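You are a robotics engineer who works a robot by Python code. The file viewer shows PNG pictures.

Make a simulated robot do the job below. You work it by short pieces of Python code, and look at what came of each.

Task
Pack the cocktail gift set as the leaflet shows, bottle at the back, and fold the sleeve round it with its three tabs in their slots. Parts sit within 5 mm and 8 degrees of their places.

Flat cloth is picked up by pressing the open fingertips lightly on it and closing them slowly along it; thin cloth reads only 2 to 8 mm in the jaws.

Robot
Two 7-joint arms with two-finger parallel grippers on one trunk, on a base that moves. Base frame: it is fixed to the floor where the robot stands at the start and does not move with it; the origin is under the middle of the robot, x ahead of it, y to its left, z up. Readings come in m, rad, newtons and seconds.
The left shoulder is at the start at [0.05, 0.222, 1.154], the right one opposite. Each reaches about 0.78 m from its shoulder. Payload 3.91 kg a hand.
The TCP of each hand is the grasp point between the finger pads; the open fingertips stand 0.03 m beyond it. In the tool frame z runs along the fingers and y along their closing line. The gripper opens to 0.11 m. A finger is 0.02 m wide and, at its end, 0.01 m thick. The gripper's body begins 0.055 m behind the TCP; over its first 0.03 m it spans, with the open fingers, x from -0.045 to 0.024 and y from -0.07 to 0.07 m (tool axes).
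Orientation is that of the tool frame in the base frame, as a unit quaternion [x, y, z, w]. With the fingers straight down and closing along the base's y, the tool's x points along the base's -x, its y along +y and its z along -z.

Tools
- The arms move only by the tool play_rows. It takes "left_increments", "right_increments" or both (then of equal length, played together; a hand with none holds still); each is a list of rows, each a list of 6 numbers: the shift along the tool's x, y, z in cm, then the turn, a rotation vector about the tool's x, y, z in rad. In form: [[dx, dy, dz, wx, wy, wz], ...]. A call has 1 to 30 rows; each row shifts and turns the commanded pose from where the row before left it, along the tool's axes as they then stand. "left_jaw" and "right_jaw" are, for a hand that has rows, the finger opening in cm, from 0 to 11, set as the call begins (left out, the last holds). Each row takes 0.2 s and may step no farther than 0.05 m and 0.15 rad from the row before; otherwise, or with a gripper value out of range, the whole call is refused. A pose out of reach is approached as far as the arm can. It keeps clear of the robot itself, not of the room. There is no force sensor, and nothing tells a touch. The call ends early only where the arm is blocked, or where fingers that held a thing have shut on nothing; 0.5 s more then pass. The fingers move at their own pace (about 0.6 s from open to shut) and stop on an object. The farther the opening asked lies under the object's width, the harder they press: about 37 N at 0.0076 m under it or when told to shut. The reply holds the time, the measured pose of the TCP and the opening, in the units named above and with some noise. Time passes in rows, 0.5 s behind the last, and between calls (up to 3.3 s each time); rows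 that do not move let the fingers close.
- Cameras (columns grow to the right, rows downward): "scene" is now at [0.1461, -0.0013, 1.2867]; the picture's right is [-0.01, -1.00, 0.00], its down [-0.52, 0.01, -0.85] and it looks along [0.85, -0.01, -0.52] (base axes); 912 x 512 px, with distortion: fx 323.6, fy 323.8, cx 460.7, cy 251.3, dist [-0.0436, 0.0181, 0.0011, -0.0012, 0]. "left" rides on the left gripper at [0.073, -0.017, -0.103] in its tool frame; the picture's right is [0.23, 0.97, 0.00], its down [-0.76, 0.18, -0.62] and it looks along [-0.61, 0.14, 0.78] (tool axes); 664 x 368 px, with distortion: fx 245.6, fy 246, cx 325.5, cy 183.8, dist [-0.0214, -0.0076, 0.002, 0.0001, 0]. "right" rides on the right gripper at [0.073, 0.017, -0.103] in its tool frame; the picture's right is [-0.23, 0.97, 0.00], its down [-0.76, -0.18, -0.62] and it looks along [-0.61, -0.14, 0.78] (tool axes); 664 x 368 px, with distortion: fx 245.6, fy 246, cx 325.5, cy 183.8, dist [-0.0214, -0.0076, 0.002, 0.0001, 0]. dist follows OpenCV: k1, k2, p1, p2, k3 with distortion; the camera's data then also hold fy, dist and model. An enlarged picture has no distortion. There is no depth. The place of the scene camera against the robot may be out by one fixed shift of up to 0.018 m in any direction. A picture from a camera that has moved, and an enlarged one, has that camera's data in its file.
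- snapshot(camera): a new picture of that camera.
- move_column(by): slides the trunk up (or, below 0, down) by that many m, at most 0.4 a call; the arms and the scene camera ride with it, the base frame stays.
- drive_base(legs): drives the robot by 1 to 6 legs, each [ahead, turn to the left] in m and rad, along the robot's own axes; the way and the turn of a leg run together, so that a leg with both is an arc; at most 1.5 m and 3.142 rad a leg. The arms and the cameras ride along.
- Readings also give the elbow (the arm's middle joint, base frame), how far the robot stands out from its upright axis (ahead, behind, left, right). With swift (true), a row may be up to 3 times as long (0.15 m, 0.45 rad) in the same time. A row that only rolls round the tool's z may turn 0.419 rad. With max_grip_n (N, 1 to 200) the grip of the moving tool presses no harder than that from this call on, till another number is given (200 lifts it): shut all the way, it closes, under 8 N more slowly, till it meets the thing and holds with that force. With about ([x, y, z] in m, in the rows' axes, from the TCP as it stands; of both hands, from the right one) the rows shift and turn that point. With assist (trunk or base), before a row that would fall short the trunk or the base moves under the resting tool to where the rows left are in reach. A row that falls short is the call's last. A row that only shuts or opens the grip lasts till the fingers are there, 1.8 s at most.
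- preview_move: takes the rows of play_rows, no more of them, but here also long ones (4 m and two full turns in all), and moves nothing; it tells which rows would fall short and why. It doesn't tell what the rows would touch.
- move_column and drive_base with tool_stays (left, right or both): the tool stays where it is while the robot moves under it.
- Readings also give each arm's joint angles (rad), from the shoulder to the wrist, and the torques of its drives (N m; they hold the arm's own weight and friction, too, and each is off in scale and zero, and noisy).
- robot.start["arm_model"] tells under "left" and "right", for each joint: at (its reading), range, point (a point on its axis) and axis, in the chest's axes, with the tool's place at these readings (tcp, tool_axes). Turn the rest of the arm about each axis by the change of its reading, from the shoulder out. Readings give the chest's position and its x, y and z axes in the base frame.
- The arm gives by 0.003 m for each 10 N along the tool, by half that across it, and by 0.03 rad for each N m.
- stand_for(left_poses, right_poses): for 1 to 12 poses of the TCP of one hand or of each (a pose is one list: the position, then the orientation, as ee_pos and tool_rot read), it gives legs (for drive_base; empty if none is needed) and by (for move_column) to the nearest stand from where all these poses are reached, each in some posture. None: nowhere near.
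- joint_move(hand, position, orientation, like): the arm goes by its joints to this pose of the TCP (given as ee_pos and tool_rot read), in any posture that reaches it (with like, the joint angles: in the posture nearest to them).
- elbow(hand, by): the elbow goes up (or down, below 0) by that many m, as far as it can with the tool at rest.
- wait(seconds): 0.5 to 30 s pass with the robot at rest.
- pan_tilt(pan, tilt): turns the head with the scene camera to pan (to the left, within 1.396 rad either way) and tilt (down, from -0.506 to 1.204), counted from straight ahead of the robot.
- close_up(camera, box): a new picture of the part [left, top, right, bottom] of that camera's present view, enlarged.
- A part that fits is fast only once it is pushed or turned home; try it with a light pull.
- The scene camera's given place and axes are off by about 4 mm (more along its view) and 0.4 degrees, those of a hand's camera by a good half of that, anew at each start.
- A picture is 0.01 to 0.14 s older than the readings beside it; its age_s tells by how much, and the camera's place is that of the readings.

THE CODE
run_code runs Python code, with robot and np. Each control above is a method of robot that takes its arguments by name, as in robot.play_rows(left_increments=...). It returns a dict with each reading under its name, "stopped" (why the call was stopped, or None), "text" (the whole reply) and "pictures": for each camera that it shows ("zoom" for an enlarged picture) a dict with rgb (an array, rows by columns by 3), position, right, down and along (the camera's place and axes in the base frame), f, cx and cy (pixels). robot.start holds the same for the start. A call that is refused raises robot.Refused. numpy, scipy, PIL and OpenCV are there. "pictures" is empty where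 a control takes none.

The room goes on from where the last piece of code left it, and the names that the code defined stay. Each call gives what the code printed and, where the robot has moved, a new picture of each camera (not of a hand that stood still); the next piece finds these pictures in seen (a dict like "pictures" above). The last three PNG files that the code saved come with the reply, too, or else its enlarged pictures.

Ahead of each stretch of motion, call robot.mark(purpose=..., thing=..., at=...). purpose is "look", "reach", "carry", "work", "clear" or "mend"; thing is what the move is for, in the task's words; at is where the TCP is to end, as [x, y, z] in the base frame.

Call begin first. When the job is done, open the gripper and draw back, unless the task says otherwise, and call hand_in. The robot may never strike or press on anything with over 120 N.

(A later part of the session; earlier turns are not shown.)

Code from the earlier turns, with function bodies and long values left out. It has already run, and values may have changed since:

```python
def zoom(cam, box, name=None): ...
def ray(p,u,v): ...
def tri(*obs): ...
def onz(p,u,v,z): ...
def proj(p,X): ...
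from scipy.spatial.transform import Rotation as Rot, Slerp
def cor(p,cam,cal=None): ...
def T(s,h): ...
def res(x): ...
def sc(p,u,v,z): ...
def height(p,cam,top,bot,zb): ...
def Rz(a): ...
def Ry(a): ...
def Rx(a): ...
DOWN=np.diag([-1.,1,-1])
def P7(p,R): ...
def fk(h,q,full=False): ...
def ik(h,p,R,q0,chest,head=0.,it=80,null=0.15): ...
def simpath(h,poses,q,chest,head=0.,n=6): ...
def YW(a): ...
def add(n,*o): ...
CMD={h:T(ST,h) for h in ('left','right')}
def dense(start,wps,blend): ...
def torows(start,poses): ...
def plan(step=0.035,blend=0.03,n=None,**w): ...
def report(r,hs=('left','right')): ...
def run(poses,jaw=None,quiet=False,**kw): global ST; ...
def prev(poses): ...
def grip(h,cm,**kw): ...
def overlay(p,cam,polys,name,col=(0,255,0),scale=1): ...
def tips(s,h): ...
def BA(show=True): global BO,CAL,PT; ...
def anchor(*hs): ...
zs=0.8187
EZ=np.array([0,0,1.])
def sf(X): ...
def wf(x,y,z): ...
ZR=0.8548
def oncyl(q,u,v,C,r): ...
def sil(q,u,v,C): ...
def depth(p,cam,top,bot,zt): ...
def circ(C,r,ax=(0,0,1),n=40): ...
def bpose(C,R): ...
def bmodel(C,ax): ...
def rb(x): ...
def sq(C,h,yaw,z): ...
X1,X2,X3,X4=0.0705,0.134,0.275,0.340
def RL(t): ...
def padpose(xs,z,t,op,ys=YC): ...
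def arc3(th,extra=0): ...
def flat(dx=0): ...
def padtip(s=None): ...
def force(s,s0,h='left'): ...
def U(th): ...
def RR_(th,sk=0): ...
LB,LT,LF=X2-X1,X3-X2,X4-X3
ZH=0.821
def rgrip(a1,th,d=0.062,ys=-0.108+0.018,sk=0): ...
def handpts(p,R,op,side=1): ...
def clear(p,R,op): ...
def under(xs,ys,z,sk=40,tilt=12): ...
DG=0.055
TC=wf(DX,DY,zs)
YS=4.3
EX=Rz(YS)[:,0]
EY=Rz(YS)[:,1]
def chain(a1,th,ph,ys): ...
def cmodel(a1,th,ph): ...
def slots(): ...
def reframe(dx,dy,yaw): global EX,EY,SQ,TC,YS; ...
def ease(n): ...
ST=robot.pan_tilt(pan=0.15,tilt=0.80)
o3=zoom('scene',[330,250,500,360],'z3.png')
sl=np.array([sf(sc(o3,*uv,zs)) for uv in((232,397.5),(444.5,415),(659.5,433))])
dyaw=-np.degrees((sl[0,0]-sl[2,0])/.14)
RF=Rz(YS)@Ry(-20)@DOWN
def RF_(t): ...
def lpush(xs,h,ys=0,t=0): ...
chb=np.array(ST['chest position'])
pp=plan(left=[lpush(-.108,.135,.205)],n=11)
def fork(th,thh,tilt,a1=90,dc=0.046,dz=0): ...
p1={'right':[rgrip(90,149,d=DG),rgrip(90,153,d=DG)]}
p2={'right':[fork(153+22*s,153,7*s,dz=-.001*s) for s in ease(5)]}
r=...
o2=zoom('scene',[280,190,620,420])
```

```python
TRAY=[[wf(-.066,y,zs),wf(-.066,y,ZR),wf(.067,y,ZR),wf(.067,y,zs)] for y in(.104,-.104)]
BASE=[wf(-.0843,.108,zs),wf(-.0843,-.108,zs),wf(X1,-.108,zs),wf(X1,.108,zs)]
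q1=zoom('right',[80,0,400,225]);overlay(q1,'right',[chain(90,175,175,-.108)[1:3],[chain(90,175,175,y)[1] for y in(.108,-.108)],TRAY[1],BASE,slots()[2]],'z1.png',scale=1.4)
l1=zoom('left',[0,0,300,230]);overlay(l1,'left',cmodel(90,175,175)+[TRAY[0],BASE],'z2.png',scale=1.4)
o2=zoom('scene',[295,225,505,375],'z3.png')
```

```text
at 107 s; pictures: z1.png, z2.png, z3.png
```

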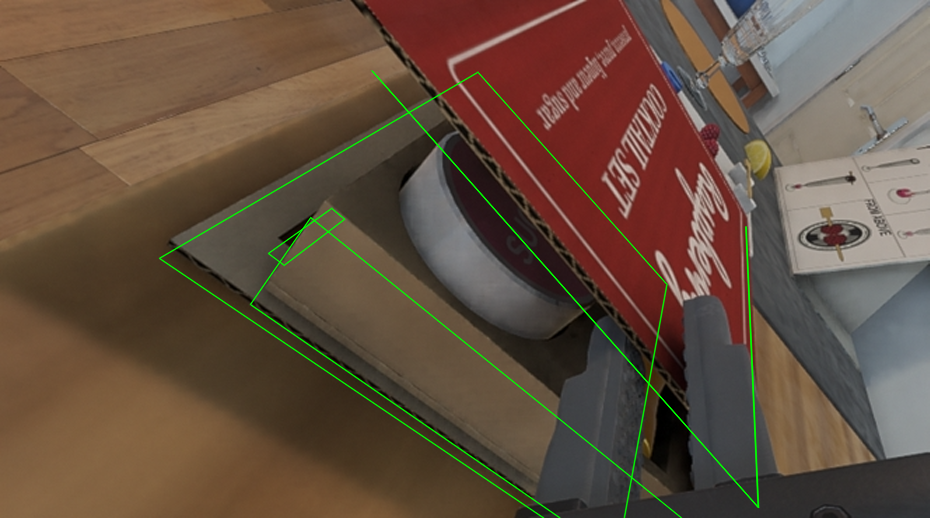

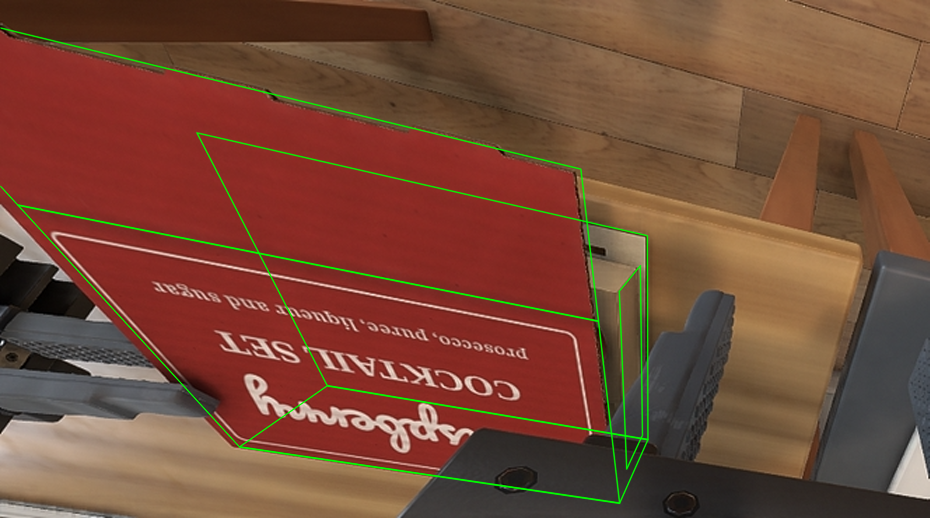

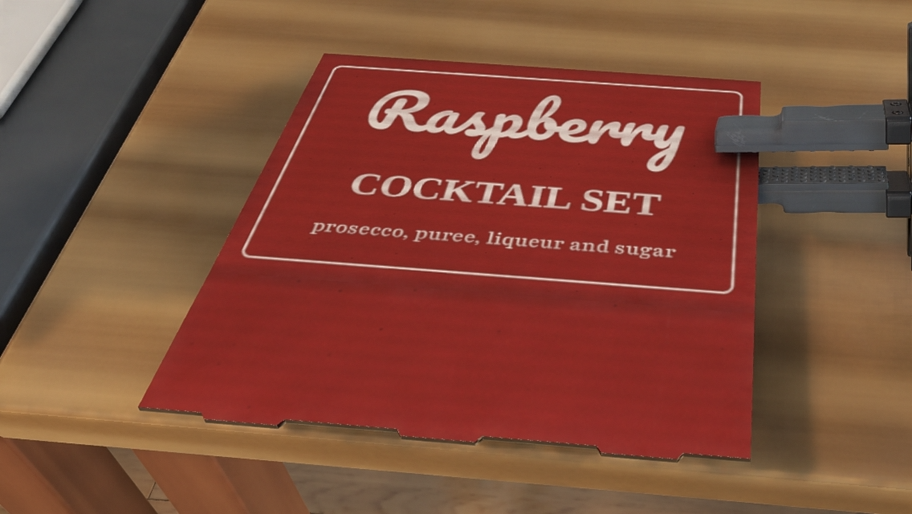

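```python
X,e=tri((cor(o2,'scene'),139,406),(cor(l1,'left'),574/1.4,172/1.4));print('front-left',sf(X),e)
X,e=tri((cor(o2,'scene'),761,83),(cor(l1,'left'),233/1.4,446/1.4));print('rear-right',sf(X),e)
def bywidth(p,cam,a,b,w=.2165):
    q=cor(p,cam);from scipy.optimize import brentq
    z=brentq(lambda z:np.linalg.norm(onz(q,*a,z)-onz(q,*b,z))-w,.7,min(1.1,q['position'][2]-.01));return sf(onz(q,*a,z)),sf(onz(q,*b,z))
print(bywidth(o2,'scene',(139,406),(751,457)),bywidth(o2,'scene',(325,54),(761,83)))
def ony(p,cam,u,v,y):
    o,d=ray(cor(p,cam),u,v);s=(y-(o-TC)@EY)/(d@EY);return sf(o+s*d)
print('right cam',[ony(q1,'right',u/1.4,v/1.4,-.1065) for u,v in((172,240),(500,482),(361,0),(686,385))])
```

```text
front-left [-0.1342  0.108   0.0872] [0.0005 0.0005]
rear-right [ 0.0675 -0.1074  0.0661] [0.0003 0.0003]
(array([-0.1326,  0.1093,  0.0849]), array([-0.1329, -0.1072,  0.0849])) (array([0.0706, 0.109 , 0.0636]), array([ 0.0696, -0.1075,  0.0636]))
right cam [array([-0.0842, -0.1065,  0.006 ]), array([ 0.0152, -0.1065,  0.0007]), array([-0.0765, -0.1065,  0.0829]), array([ 0.0196, -0.1065,  0.0753])]
at 107 s; pictures: none, as the robot has not moved
```

```python
C3=np.array([-.0705,.0775])
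def lf(ph,C3,r=.040):
    a=np.radians(ph);P=C3+r*np.array([np.cos(a),np.sin(a)])+.001*np.array([np.sin(a),-np.cos(a)])
    return lpush(P[0],P[1],0,float(np.interp(ph,[195,262],[0,14])))
pp=plan(left=[lpush(-.110,.118,.03),lpush(-.1105,.093,0)],blend=.015);pp['right']=[CMD['right']]*len(pp['left'])
robot.mark(purpose="reach",thing="sleeve",at=pp['left'][-1][0].tolist())
run(pp,jaw={'right':0},max_grip_n=10)
S_l=ST
o2=zoom('scene',[295,225,505,375],'z3.png')
l1=zoom('left',[130,0,520,230]);overlay(l1,'left',cmodel(90,174,174),'z2.png',scale=1.4)
```

```text
left pos [0.4841 0.1506 0.9442] err mm [ 0.5 -0.9  0.2] rot deg [0.11 0.   0.27] open 0.0601 q [ 1.61  0.68 -1.68  2.25 -1.6   1.49 -1.5 ] tau [8.81, -0.67, 4.54, 0.59, 0.1, -0.1, -0.11]
right pos [0.6241 0.0417 0.8954] err mm [-0.4  1.4  4.3] rot deg [ 0.67 -0.62 -0.14] open 0.0102 q [ 0.58  0.43 -0.75  1.37 -1.02  1.08 -2.61] tau [8.78, 1.06, 1.24, 2.71, 0.08, 0.32, 0.18]
at 109 s; pictures: scene, right, left, z3.png, z2.png
```

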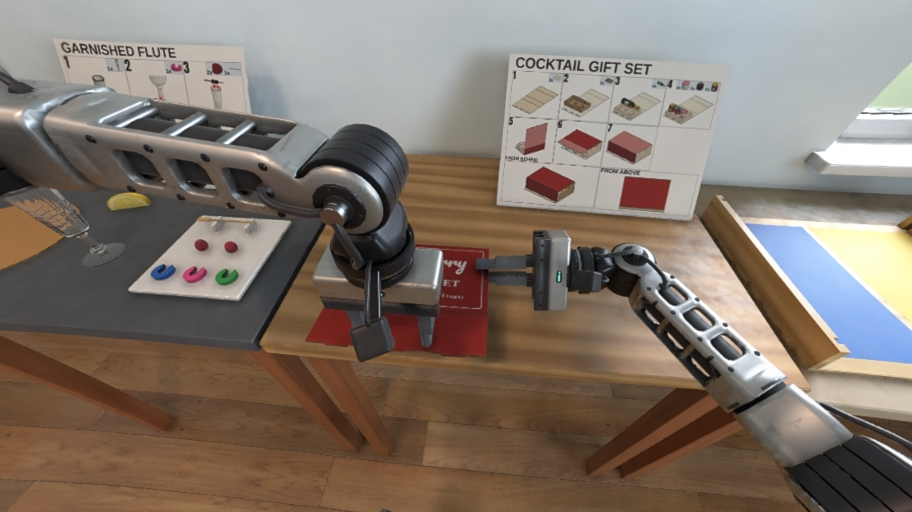

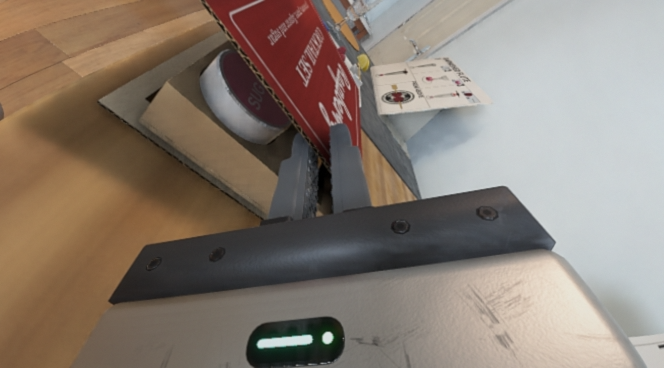

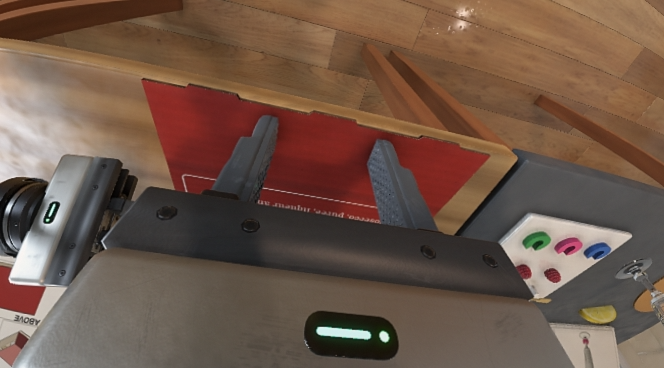

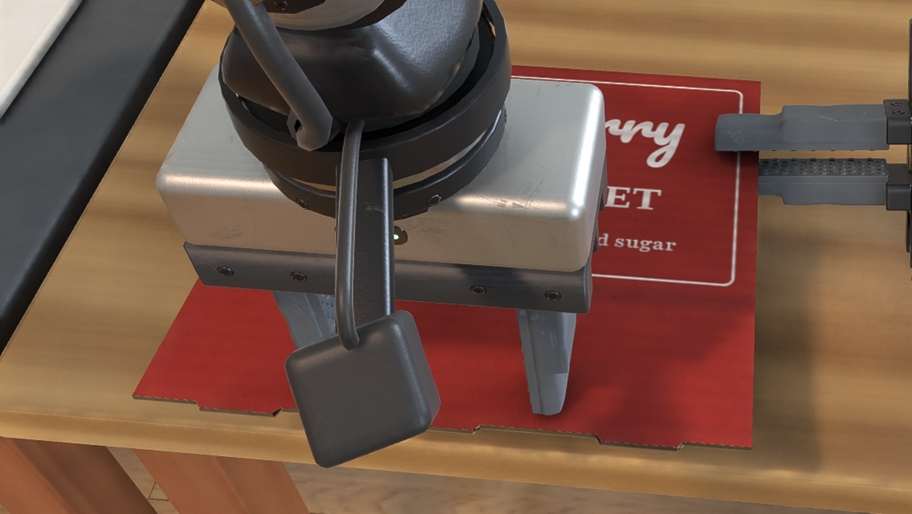

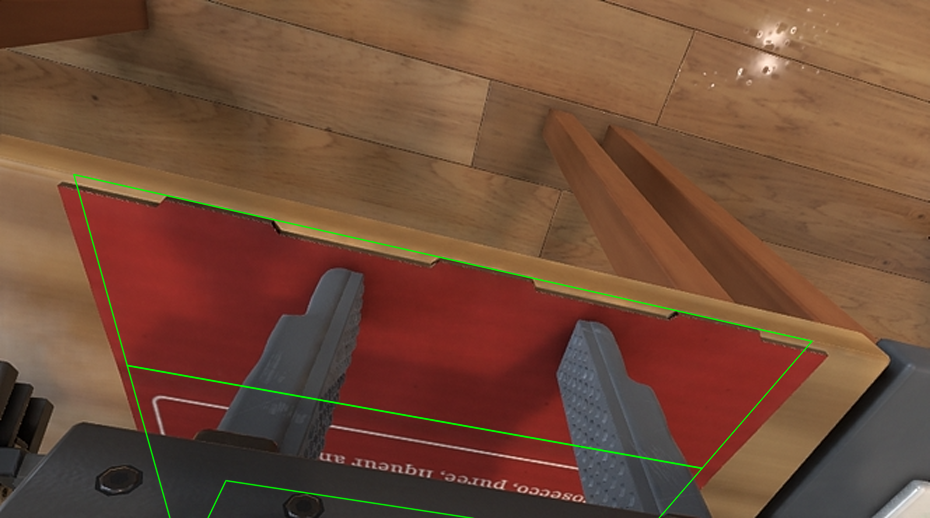

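```python
C3=np.array([-.0700,.0785])
n=9;pR,RRr=CMD['right']
pp={'left':[lf(176+(260-176)*s,C3) for s in np.r_[0,ease(n-1)]],'right':[(pR-EZ*.002*min(1,(i+1)/2),RRr) for i in range(n)]}
r=prev(pp)
robot.mark(purpose="work",thing="sleeve",at=pp['left'][-1][0].tolist())
run(pp);print(force(ST,S_l))
o2=zoom('scene',[295,225,505,375],'z3.png')
l1=zoom('left',[130,0,520,230],'z2.png');q1=zoom('right',[60,0,400,225],'z1.png')
```

```text
every row is in reach
left pos [0.5083 0.1515 0.8871] err mm [-1.1 -1.7 -0.2] rot deg [-0.07  0.48 -0.29] open 0.0601 q [ 1.5   0.66 -1.82  2.27 -2.04  1.42 -1.4 ] tau [9.44, -0.59, 4.59, -0.37, -0.73, 0.17, -0.04]
right pos [0.6267 0.04   0.8909] err mm [ 2.2 -0.3  1.8] rot deg [ 0.47 -0.48 -0.27] open 0.0124 q [ 0.58  0.42 -0.75  1.36 -1.03  1.08 -2.62] tau [9.15, 0.42, 1.37, 4.34, 0.62, 0.77, 0.28]
[ 3.0634 -0.0978 -1.29  ]
at 111 s; pictures: scene, right, left, z3.png, z2.png, z1.png
```

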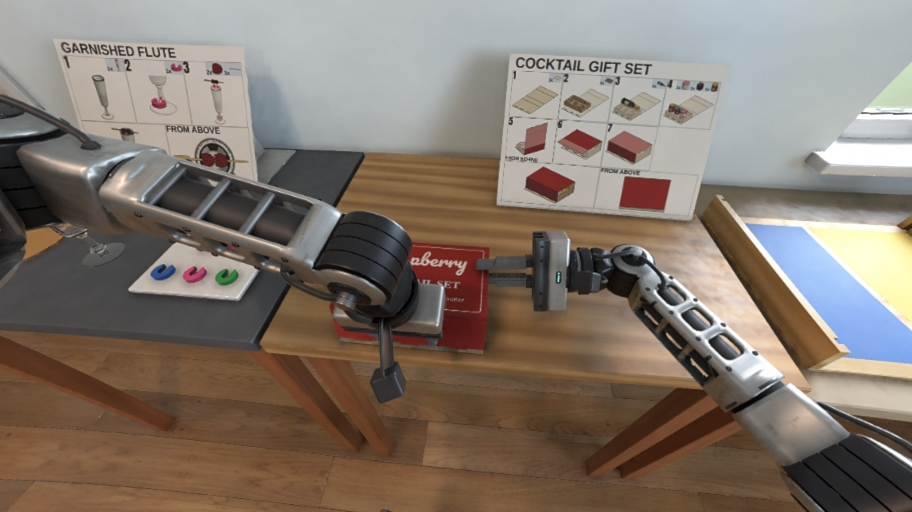

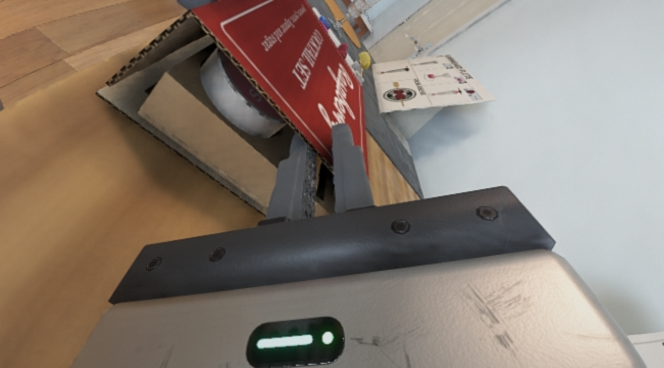

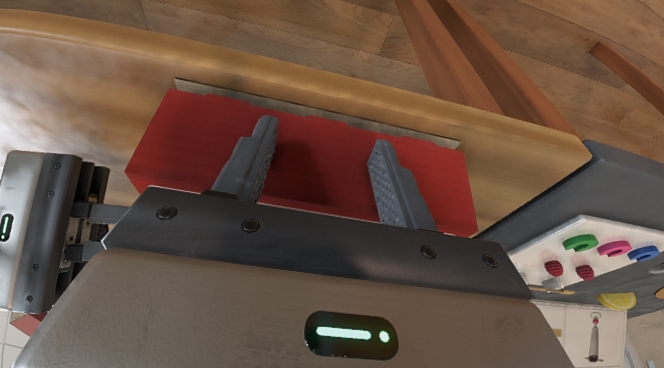

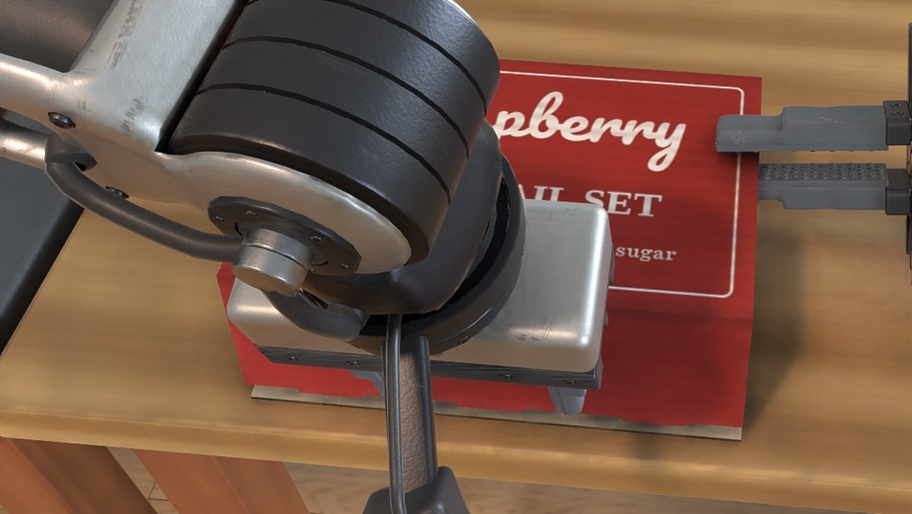

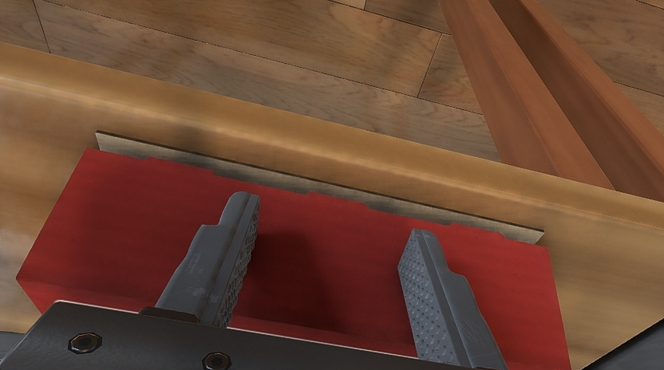

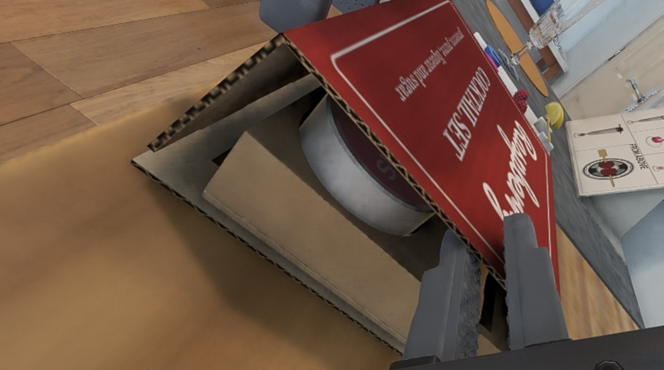

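```python
for y in(-.1065,-.101):
    print(np.array([ony(q1,'right',u,v,y) for u,v in((132,160),(203,196),(390,342),(147,146),(156,152),(283,33),(502,280))]))
print(bywidth(l1,'left',(95,132),(544,232)),bywidth(l1,'left',(87,147),(548,249)))
print(bywidth(o2,'scene',(250,395),(741,438)),bywidth(o2,'scene',(246,382),(742,427)))
q2=zoom('right',[80,30,220,140],'z1.png')
```

```text
[[-0.0851 -0.1065  0.0042]
 [-0.065  -0.1065  0.01  ]
 [ 0.0219 -0.1065  0.0041]
 [-0.0834 -0.1065  0.0135]
 [-0.0809 -0.1065  0.0137]
 [-0.0703 -0.1065  0.075 ]
 [ 0.0235 -0.1065  0.0693]]
[[-0.0872 -0.101  -0.0023]
 [-0.0661 -0.101   0.0039]
 [ 0.0251 -0.101  -0.0023]
 [-0.0855 -0.101   0.0075]
 [-0.0828 -0.101   0.0078]
 [-0.0717 -0.101   0.0721]
 [ 0.0268 -0.101   0.0662]]
(array([-0.0846, -0.1091,  0.0017]), array([-0.0834,  0.1073,  0.0017])) (array([-0.0836, -0.1085,  0.0116]), array([-0.0811,  0.108 ,  0.0116]))
(array([-0.0819,  0.1098,  0.0006]), array([-0.0834, -0.1067,  0.0006])) (array([-0.0804,  0.1098,  0.009 ]), array([-0.0827, -0.1067,  0.009 ]))
at 111 s; pictures: z1.png
```

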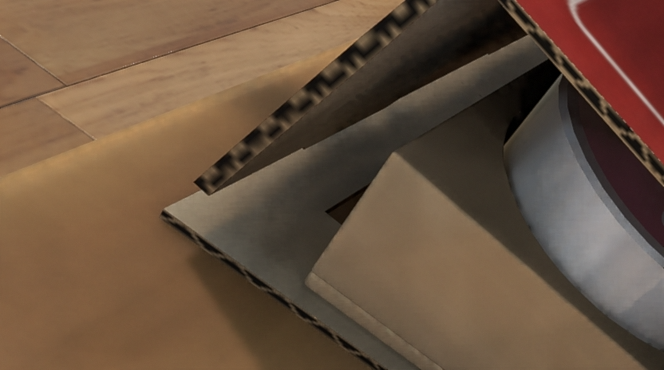

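```python
def both(dx,dz,rdx=0,n=3,rdz=None):
    pL,RL_=CMD['left'];pR,RRr=CMD['right'];H=wf(X1,0,ZH+LB);o={'left':[],'right':[]}
    rdz=dz if rdz is None else rdz
    for s in np.arange(1,n+1)/n:
        Q=Rot.from_rotvec(EY*rdz*s/LT).as_matrix()
        o['left'].append((pL+s*(dx*EX+dz*EZ),RL_));o['right'].append((H+Q@(pR-H)+s*rdx*EX,Q@RRr))
    return o
pp=both(.0055,-.004,-.0015);print(pp['right'][-1][0]-CMD['right'][0])
robot.mark(purpose="work",thing="sleeve tabs",at=pp['left'][-1][0].tolist())
run(pp);print(force(ST,S_l))
def looks():
    global q2,l1,l2
    q2=zoom('right',[80,20,230,140],'z1.png');l1=zoom('left',[160,55,330,150],'z2.png');l2=zoom('left',[305,90,480,187],'z3.png')
looks()
```

```text
[-0.0016 -0.0001 -0.0016]
left pos [0.5144 0.1527 0.8817] err mm [-0.5 -0.8 -1.6] rot deg [ 0.05  0.49 -0.28] open 0.0601 q [ 1.49  0.66 -1.83  2.25 -2.05  1.41 -1.42] tau [10.41, -0.66, 5.06, 0.09, -0.56, 0.18, -0.03]
right pos [0.6244 0.0407 0.8906] err mm [1.5 0.5 3.1] rot deg [ 0.29 -0.46 -0.39] open 0.0118 q [ 0.57  0.43 -0.75  1.38 -1.03  1.07 -2.64] tau [8.54, -0.03, 0.84, 3.66, 0.41, 0.64, 0.21]
[1.9408 0.4294 2.3539]
at 112 s; pictures: scene, left, z1.png, z2.png, z3.png
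```

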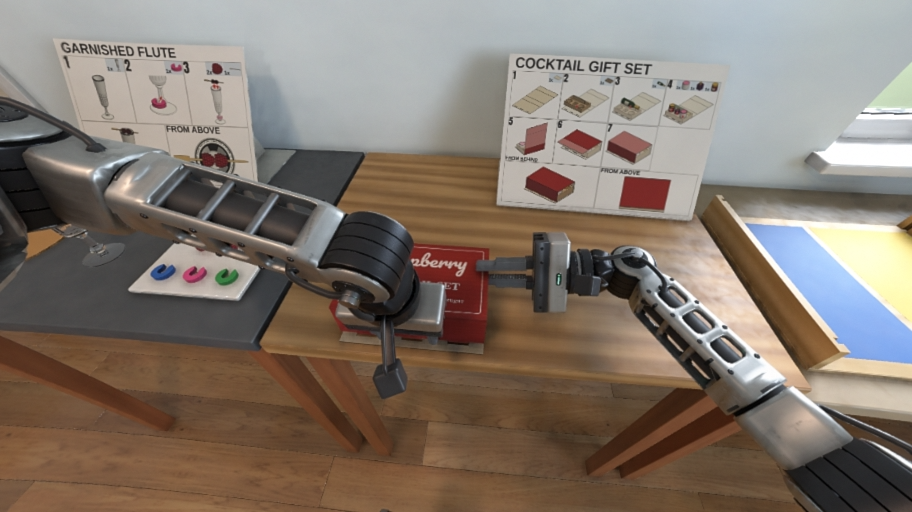

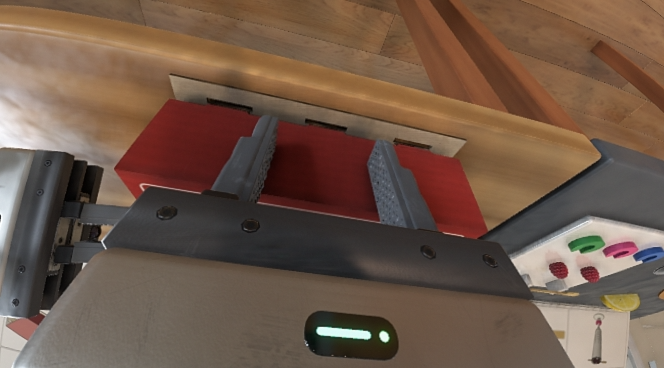

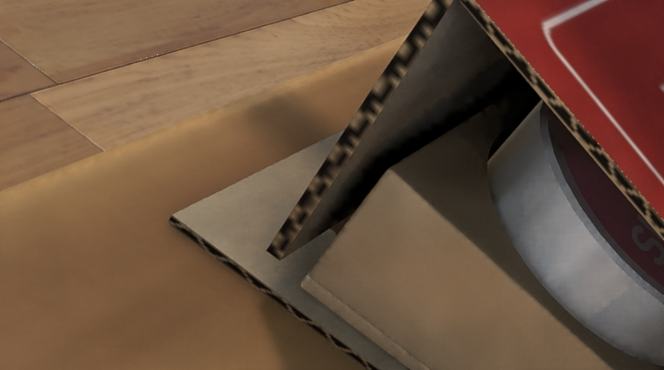

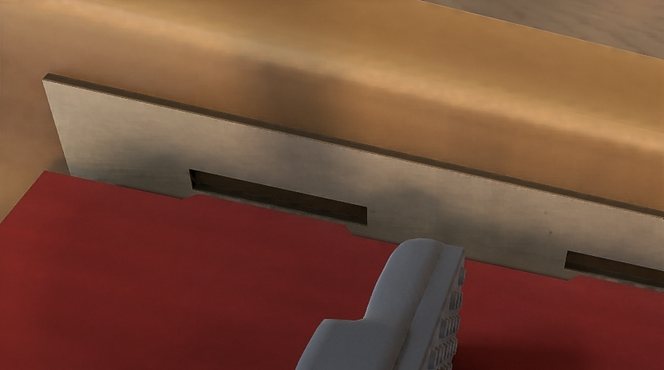

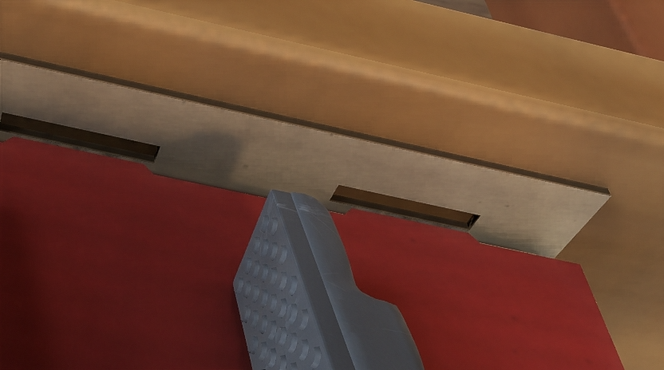

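```python
from scipy.optimize import brentq
def bw2(a,b,w=.2165):
    qa,qb=cor(l1,'left'),cor(l2,'left')
    z=brentq(lambda z:np.linalg.norm(onz(qa,*a,z)-onz(qb,*b,z))-w,.7,.92);return sf(onz(qa,*a,z)),sf(onz(qb,*b,z))
print(np.array([ony(q2,'right',u,v,-.1055) for u,v in((171,216),(376,368),(267,251),(281,260),(438,0))]))
A=bw2((42,80),(610,194));print(A,bw2((45,170),(581,265)))
zb=zs+A[0][2]
print('slot front',[sf(onz(cor(l1,'left'),*uv,zb)) for uv in((189,169),(367,207),(191,188),(367,225))],[sf(onz(cor(l2,'left'),*uv,zb)) for uv in((338,185),(481,215),(330,199),(471,229))])
```

```text
[[-0.0854 -0.1055  0.0026]
 [-0.0479 -0.1055  0.0021]
 [-0.0721 -0.1055  0.0101]
 [-0.0698 -0.1055  0.0105]
 [-0.0724 -0.1055  0.07  ]]
(array([-0.0835, -0.1084,  0.001 ]), array([-0.0832,  0.1081,  0.001 ])) (array([-0.0711, -0.108 ,  0.0087]), array([-0.07  ,  0.1085,  0.0087]))
slot front [array([-0.0718, -0.0864,  0.001 ]), array([-0.0717, -0.0543,  0.001 ]), array([-0.0676, -0.0867,  0.001 ]), array([-0.0676, -0.0544,  0.001 ])] [array([-0.0712,  0.0542,  0.001 ]), array([-0.0713,  0.0865,  0.001 ]), array([-0.0672,  0.0543,  0.001 ]), array([-0.0671,  0.0867,  0.001 ])]
at 112 s; pictures: none, as the robot has not moved
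```

```python
pp=both(0,-.007,0,n=4,rdz=-.009)
robot.mark(purpose="work",thing="sleeve tabs",at=pp['left'][-1][0].tolist())
run(pp);print(force(ST,S_l));looks()
```

```text
left pos [0.5159 0.1527 0.8763] err mm [ 1.  -0.8  0. ] rot deg [ 0.16  0.15 -0.15] open 0.0601 q [ 1.48  0.65 -1.84  2.24 -2.07  1.4  -1.41] tau [9.61, -0.83, 4.69, 0.26, -0.62, 0.08, 0.02]
right pos [0.6237 0.0401 0.8879] err mm [ 0.8 -0.1  4.1] rot deg [ 0.71 -0.36 -0.35] open 0.011 q [ 0.56  0.42 -0.74  1.37 -1.04  1.07 -2.71] tau [6.81, 0.31, -0.08, 2.62, -0.36, 0.49, 0.16]
[ 1.6134 -0.2145  0.3969]
at 113 s; pictures: scene, right, left, z1.png, z2.png, z3.png
```

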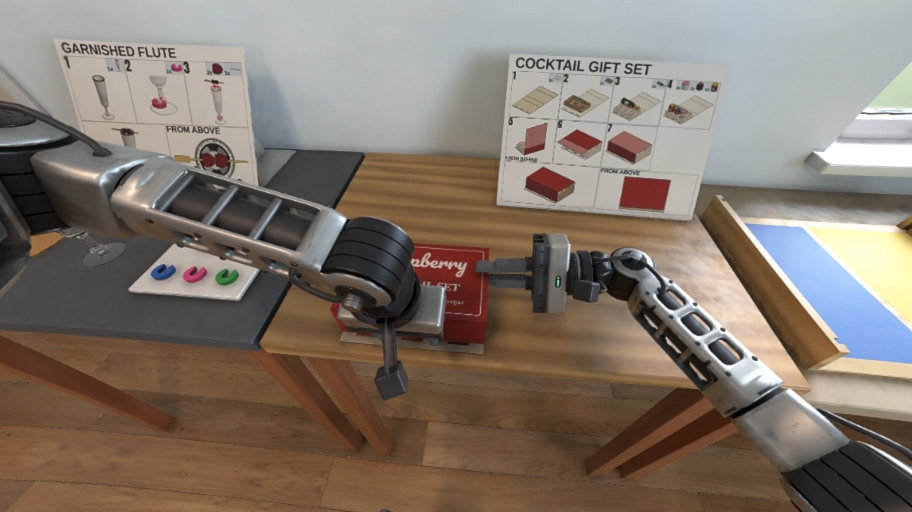

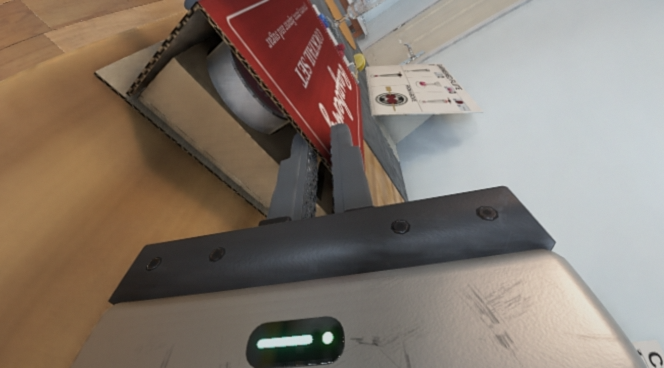

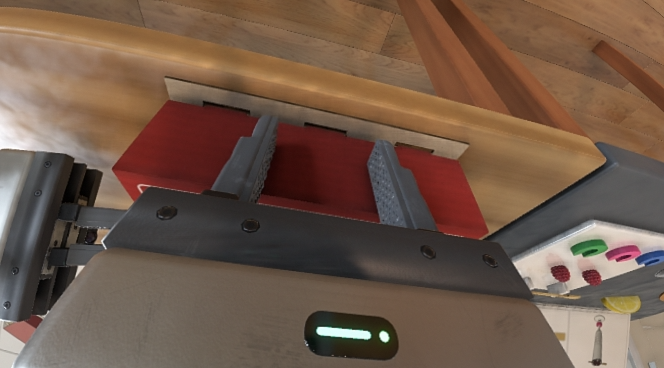

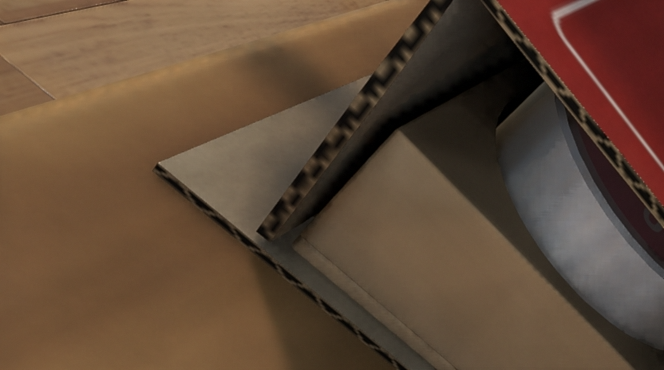

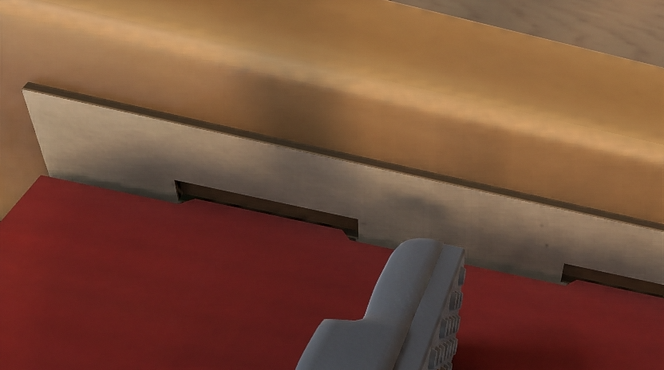

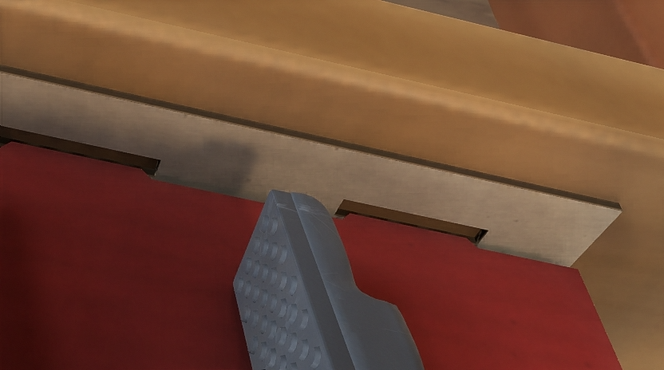

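```python
print(np.array([ony(q2,'right',u,v,-.1055) for u,v in((158,164),(410,368),(256,231),(269,240),(437,0),(293,246))]))
A=bw2((22,89),(622,210));print(A,bw2((41,175),(578,270)))
zb=zs+A[0][2]
print('slot front',[sf(onz(cor(l1,'left'),*uv,zb)) for uv in((174,180),(358,219))],[sf(onz(cor(l2,'left'),*uv,zb)) for uv in((343,199),(489,230))])
print('tab tip on lip plane',[sf(onz(cor(l1,'left'),*uv,zb)) for uv in((195,199),(342,230))],[sf(onz(cor(l2,'left'),*uv,zb)) for uv in((353,213),(468,238))])
l3=zoom('left',[195,85,260,125],'z1.png');q3=zoom('right',[105,75,160,115],'z2.png');o3=zoom('scene',[430,320,495,360],'z3.png')
```

```text
[[-0.0854 -0.1055  0.0037]
 [-0.0395 -0.1055  0.0038]
 [-0.0707 -0.1055  0.0061]
 [-0.0686 -0.1055  0.0064]
 [-0.072  -0.1055  0.0629]
 [-0.0656 -0.1055  0.009 ]]
(array([-0.085 , -0.1082,  0.0016]), array([-0.0842,  0.1083,  0.0016])) (array([-0.0704, -0.1081,  0.0043]), array([-0.0692,  0.1084,  0.0043]))
slot front [array([-0.0732, -0.0863,  0.0016]), array([-0.0731, -0.0542,  0.0016])] [array([-0.0726,  0.0542,  0.0016]), array([-0.0725,  0.0864,  0.0016])]
tab tip on lip plane [array([-0.0699, -0.0832,  0.0016]), array([-0.0699, -0.0572,  0.0016])] [array([-0.0696,  0.0578,  0.0016]), array([-0.0694,  0.0836,  0.0016])]
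at 113 s; pictures: z1.png, z2.png, z3.png
```

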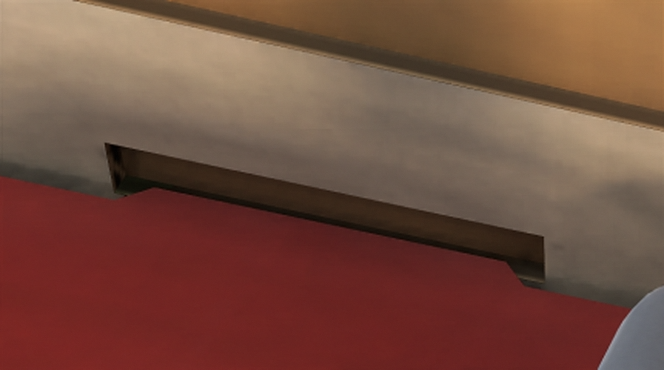

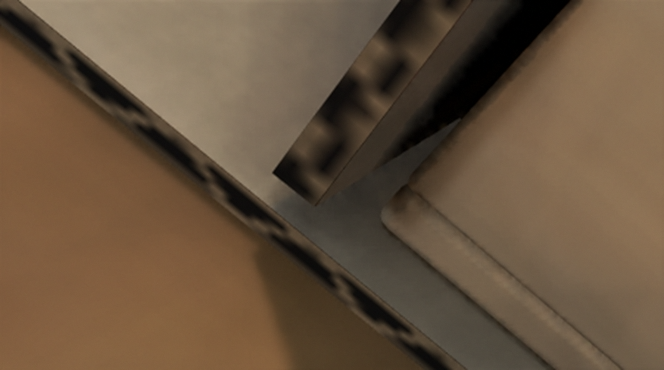

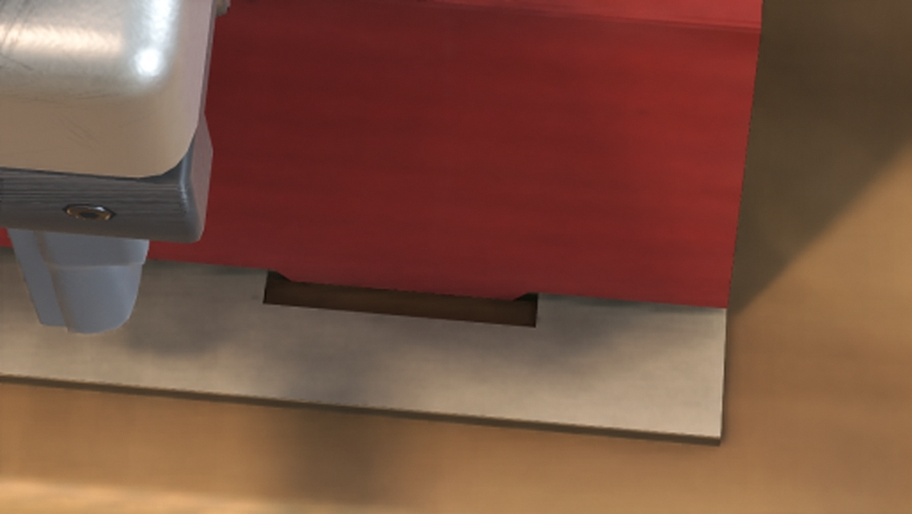

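```python
pp=both(-.0018,-.001,0,n=2,rdz=0)
run({'left':pp['left']});report(ST,['right']);print(force(ST,S_l))
def looks2():
    global l3,q3,o3
    l3=zoom('left',[155,65,330,150],'z1.png');q3=zoom('right',[90,55,180,120],'z2.png');o3=zoom('scene',[430,320,495,360],'z3.png')
looks2()
```

```text
left pos [0.5134 0.1527 0.876 ] err mm [ 0.3 -0.7  0.7] rot deg [ 0.14  0.15 -0.04] open 0.0601 q [ 1.48  0.65 -1.84  2.25 -2.07  1.4  -1.4 ] tau [9.52, -1.12, 4.55, 1.21, -0.24, 0.11, -0.02]
right pos [0.6242 0.0408 0.8869] err mm [1.3 0.6 3.1] rot deg [ 0.71 -0.36 -0.35] open 0.0114 q [ 0.56  0.42 -0.74  1.37 -1.04  1.07 -2.71] tau [7.42, 0.13, 0.33, 2.67, -0.17, 0.31, 0.13]
[-0.9761  0.0681  2.429 ]
at 114 s; pictures: scene, z1.png, z2.png, z3.png
```

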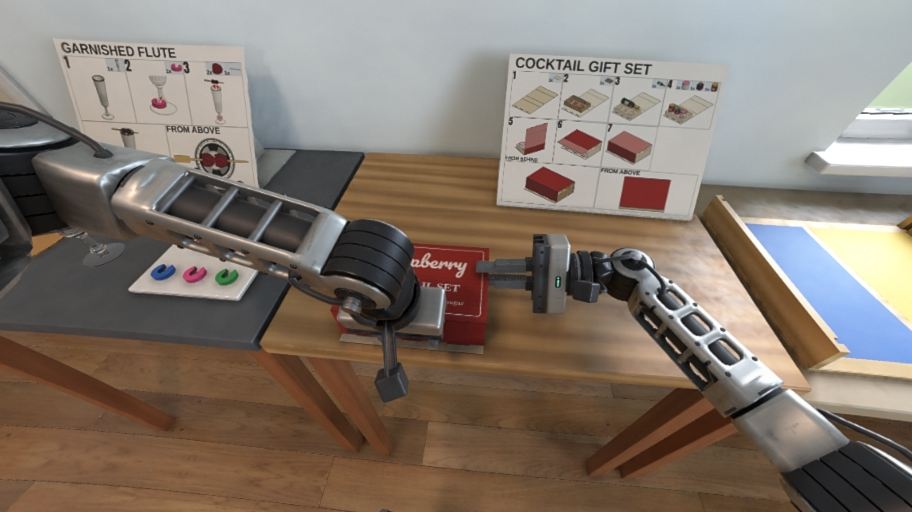

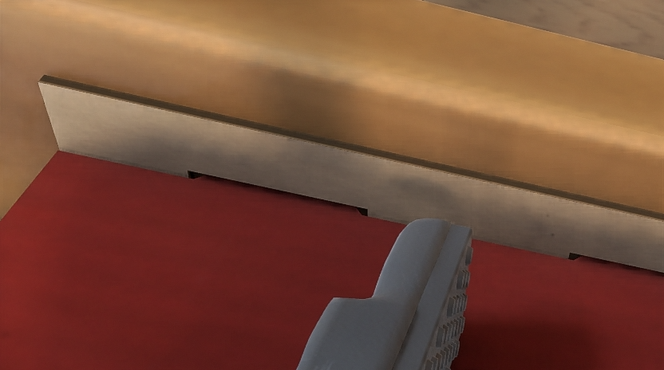

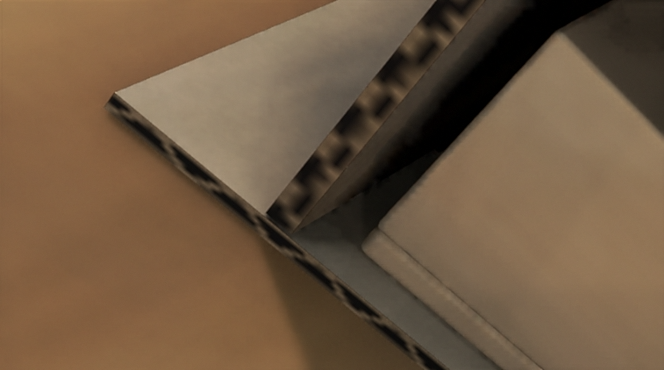

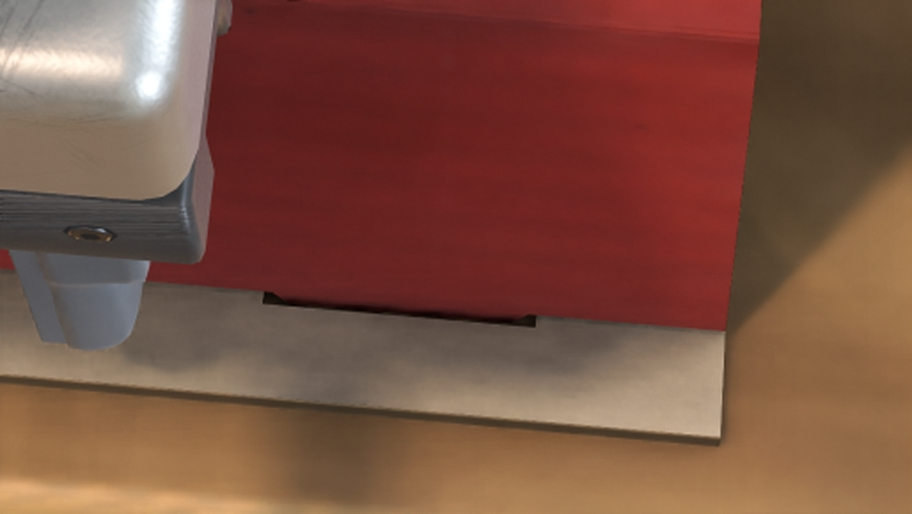

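```python
p,R=CMD['left'];X=sf(p+.03*R[:,2]-.0093*R[:,0]);print(X)
pp=plan(left=[lpush(-.083,.035,0,12),lpush(-.083,.080,0,3),lpush(-.054,.080,0,0),lpush(-.054,.067,0,0)],blend=.007,step=.02)
pp['left']+=[lpush(-.054,.0625,0,0),lpush(-.054,.059,0,0)]
print([np.round(sf(p+.03*R[:,2]-.0093*R[:,0])[[0,2]]-[0,.0023],4).tolist() for p,R in pp['left']])
robot.mark(purpose="work",thing="sleeve tabs",at=pp['left'][-1][0].tolist())
run(pp);report(ST,['right']);print(force(ST,S_l));looks2()
```

```text
[-0.0742 -0.      0.0296]
[[-0.0794, 0.032], [-0.083, 0.0455], [-0.083, 0.0636], [-0.0803, 0.0791], [-0.063, 0.08], [-0.054, 0.0739], [-0.054, 0.067], [-0.054, 0.0625], [-0.054, 0.059]]
left pos [0.5414 0.1535 0.9156] err mm [ 1.4 -1.6  5.6] rot deg [ 0.   -0.11 -0.19] open 0.0596 q [ 1.54  0.65 -1.7   2.03 -1.66  1.45 -1.7 ] tau [6.26, -2.2, 2.07, -0.17, 0.0, -0.52, -0.13]
right pos [0.624  0.0408 0.8868] err mm [1.1 0.6 3. ] rot deg [ 0.55 -0.52 -0.31] open 0.0114 q [ 0.56  0.42 -0.74  1.36 -1.04  1.07 -2.71] tau [7.92, -0.15, 0.22, 3.12, -0.08, 0.54, 0.21]
[  1.941   -3.5326 -10.8075]
at 116 s; pictures: scene, left, z1.png, z2.png, z3.png
```

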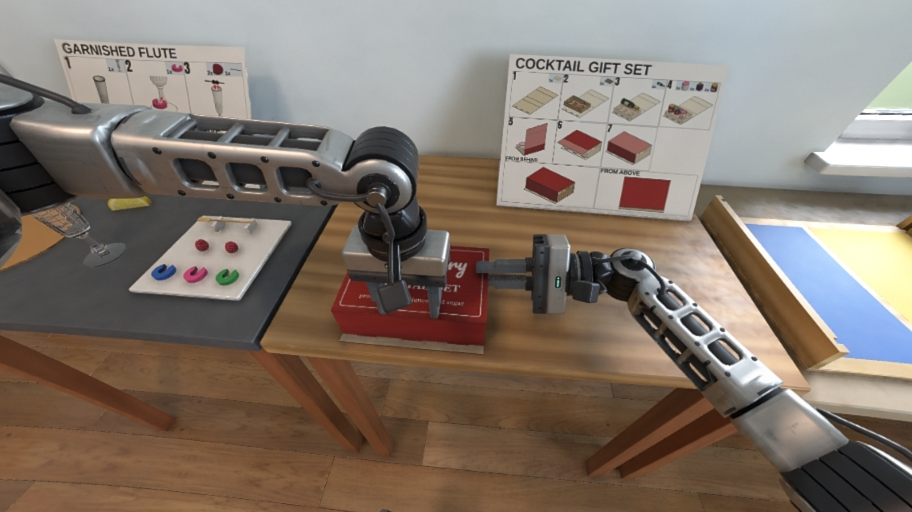

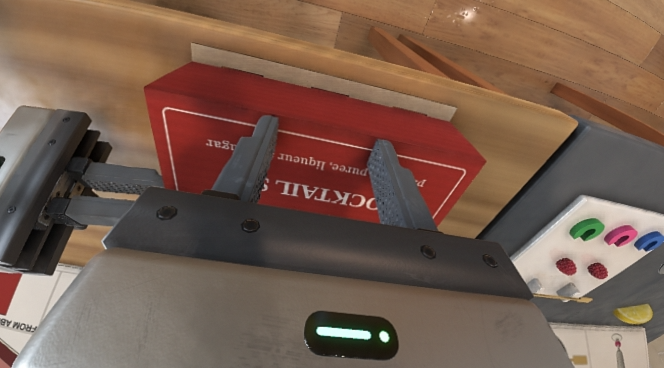

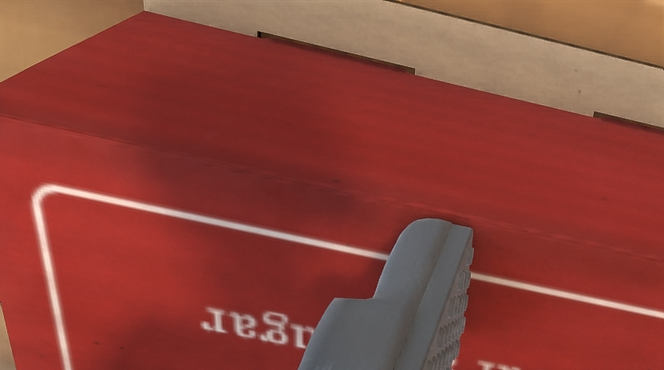

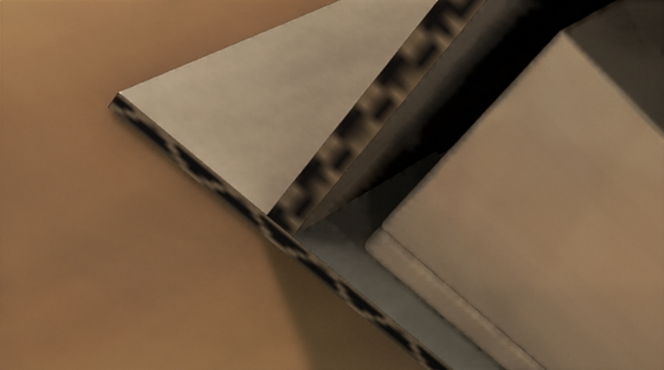

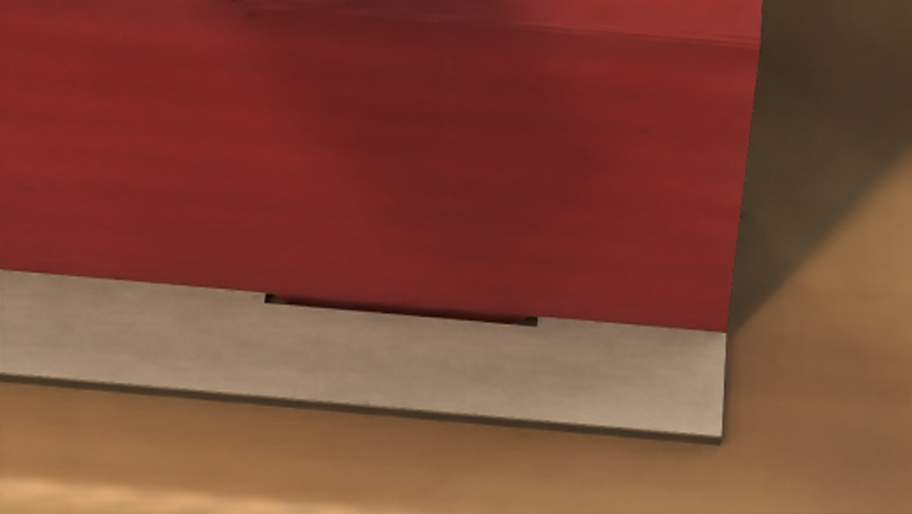

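```python
pR,RRr=CMD['right']
robot.mark(purpose="clear",thing="sleeve",at=lpush(-.054,.067,0,0)[0].tolist())
run({'right':[(pR+.0012*EZ,RRr),(pR+.002*EZ,RRr),(pR+.002*EZ,RRr),(pR+.002*EZ,RRr)],'left':[CMD['left'],CMD['left'],lpush(-.054,.063,0,0),lpush(-.054,.067,0,0)]},jaw={'right':1.7})
print(force(ST,S_l));S_f=ST;looks2()
q1=zoom('right',[60,0,420,230],'z1.png')
```

```text
right pos [0.6239 0.0421 0.8865] err mm [1.  1.9 0.7] rot deg [ 0.04 -0.02  0.08] open 0.0173 q [ 0.56  0.42 -0.74  1.37 -1.04  1.08 -2.7 ] tau [11.12, 0.25, 2.82, 4.5, 0.95, -0.08, 0.03]
left pos [0.5426 0.1527 0.917 ] err mm [ 2.6 -2.4 -1. ] rot deg [ 0.11  0.23 -0.31] open 0.0602 q [ 1.55  0.65 -1.7   2.03 -1.65  1.45 -1.7 ] tau [10.34, -1.07, 4.98, 0.64, 0.16, 0.02, -0.06]
[-0.1464  0.0716  3.493 ]
at 117 s; pictures: scene, right, z2.png, z3.png, z1.png
```

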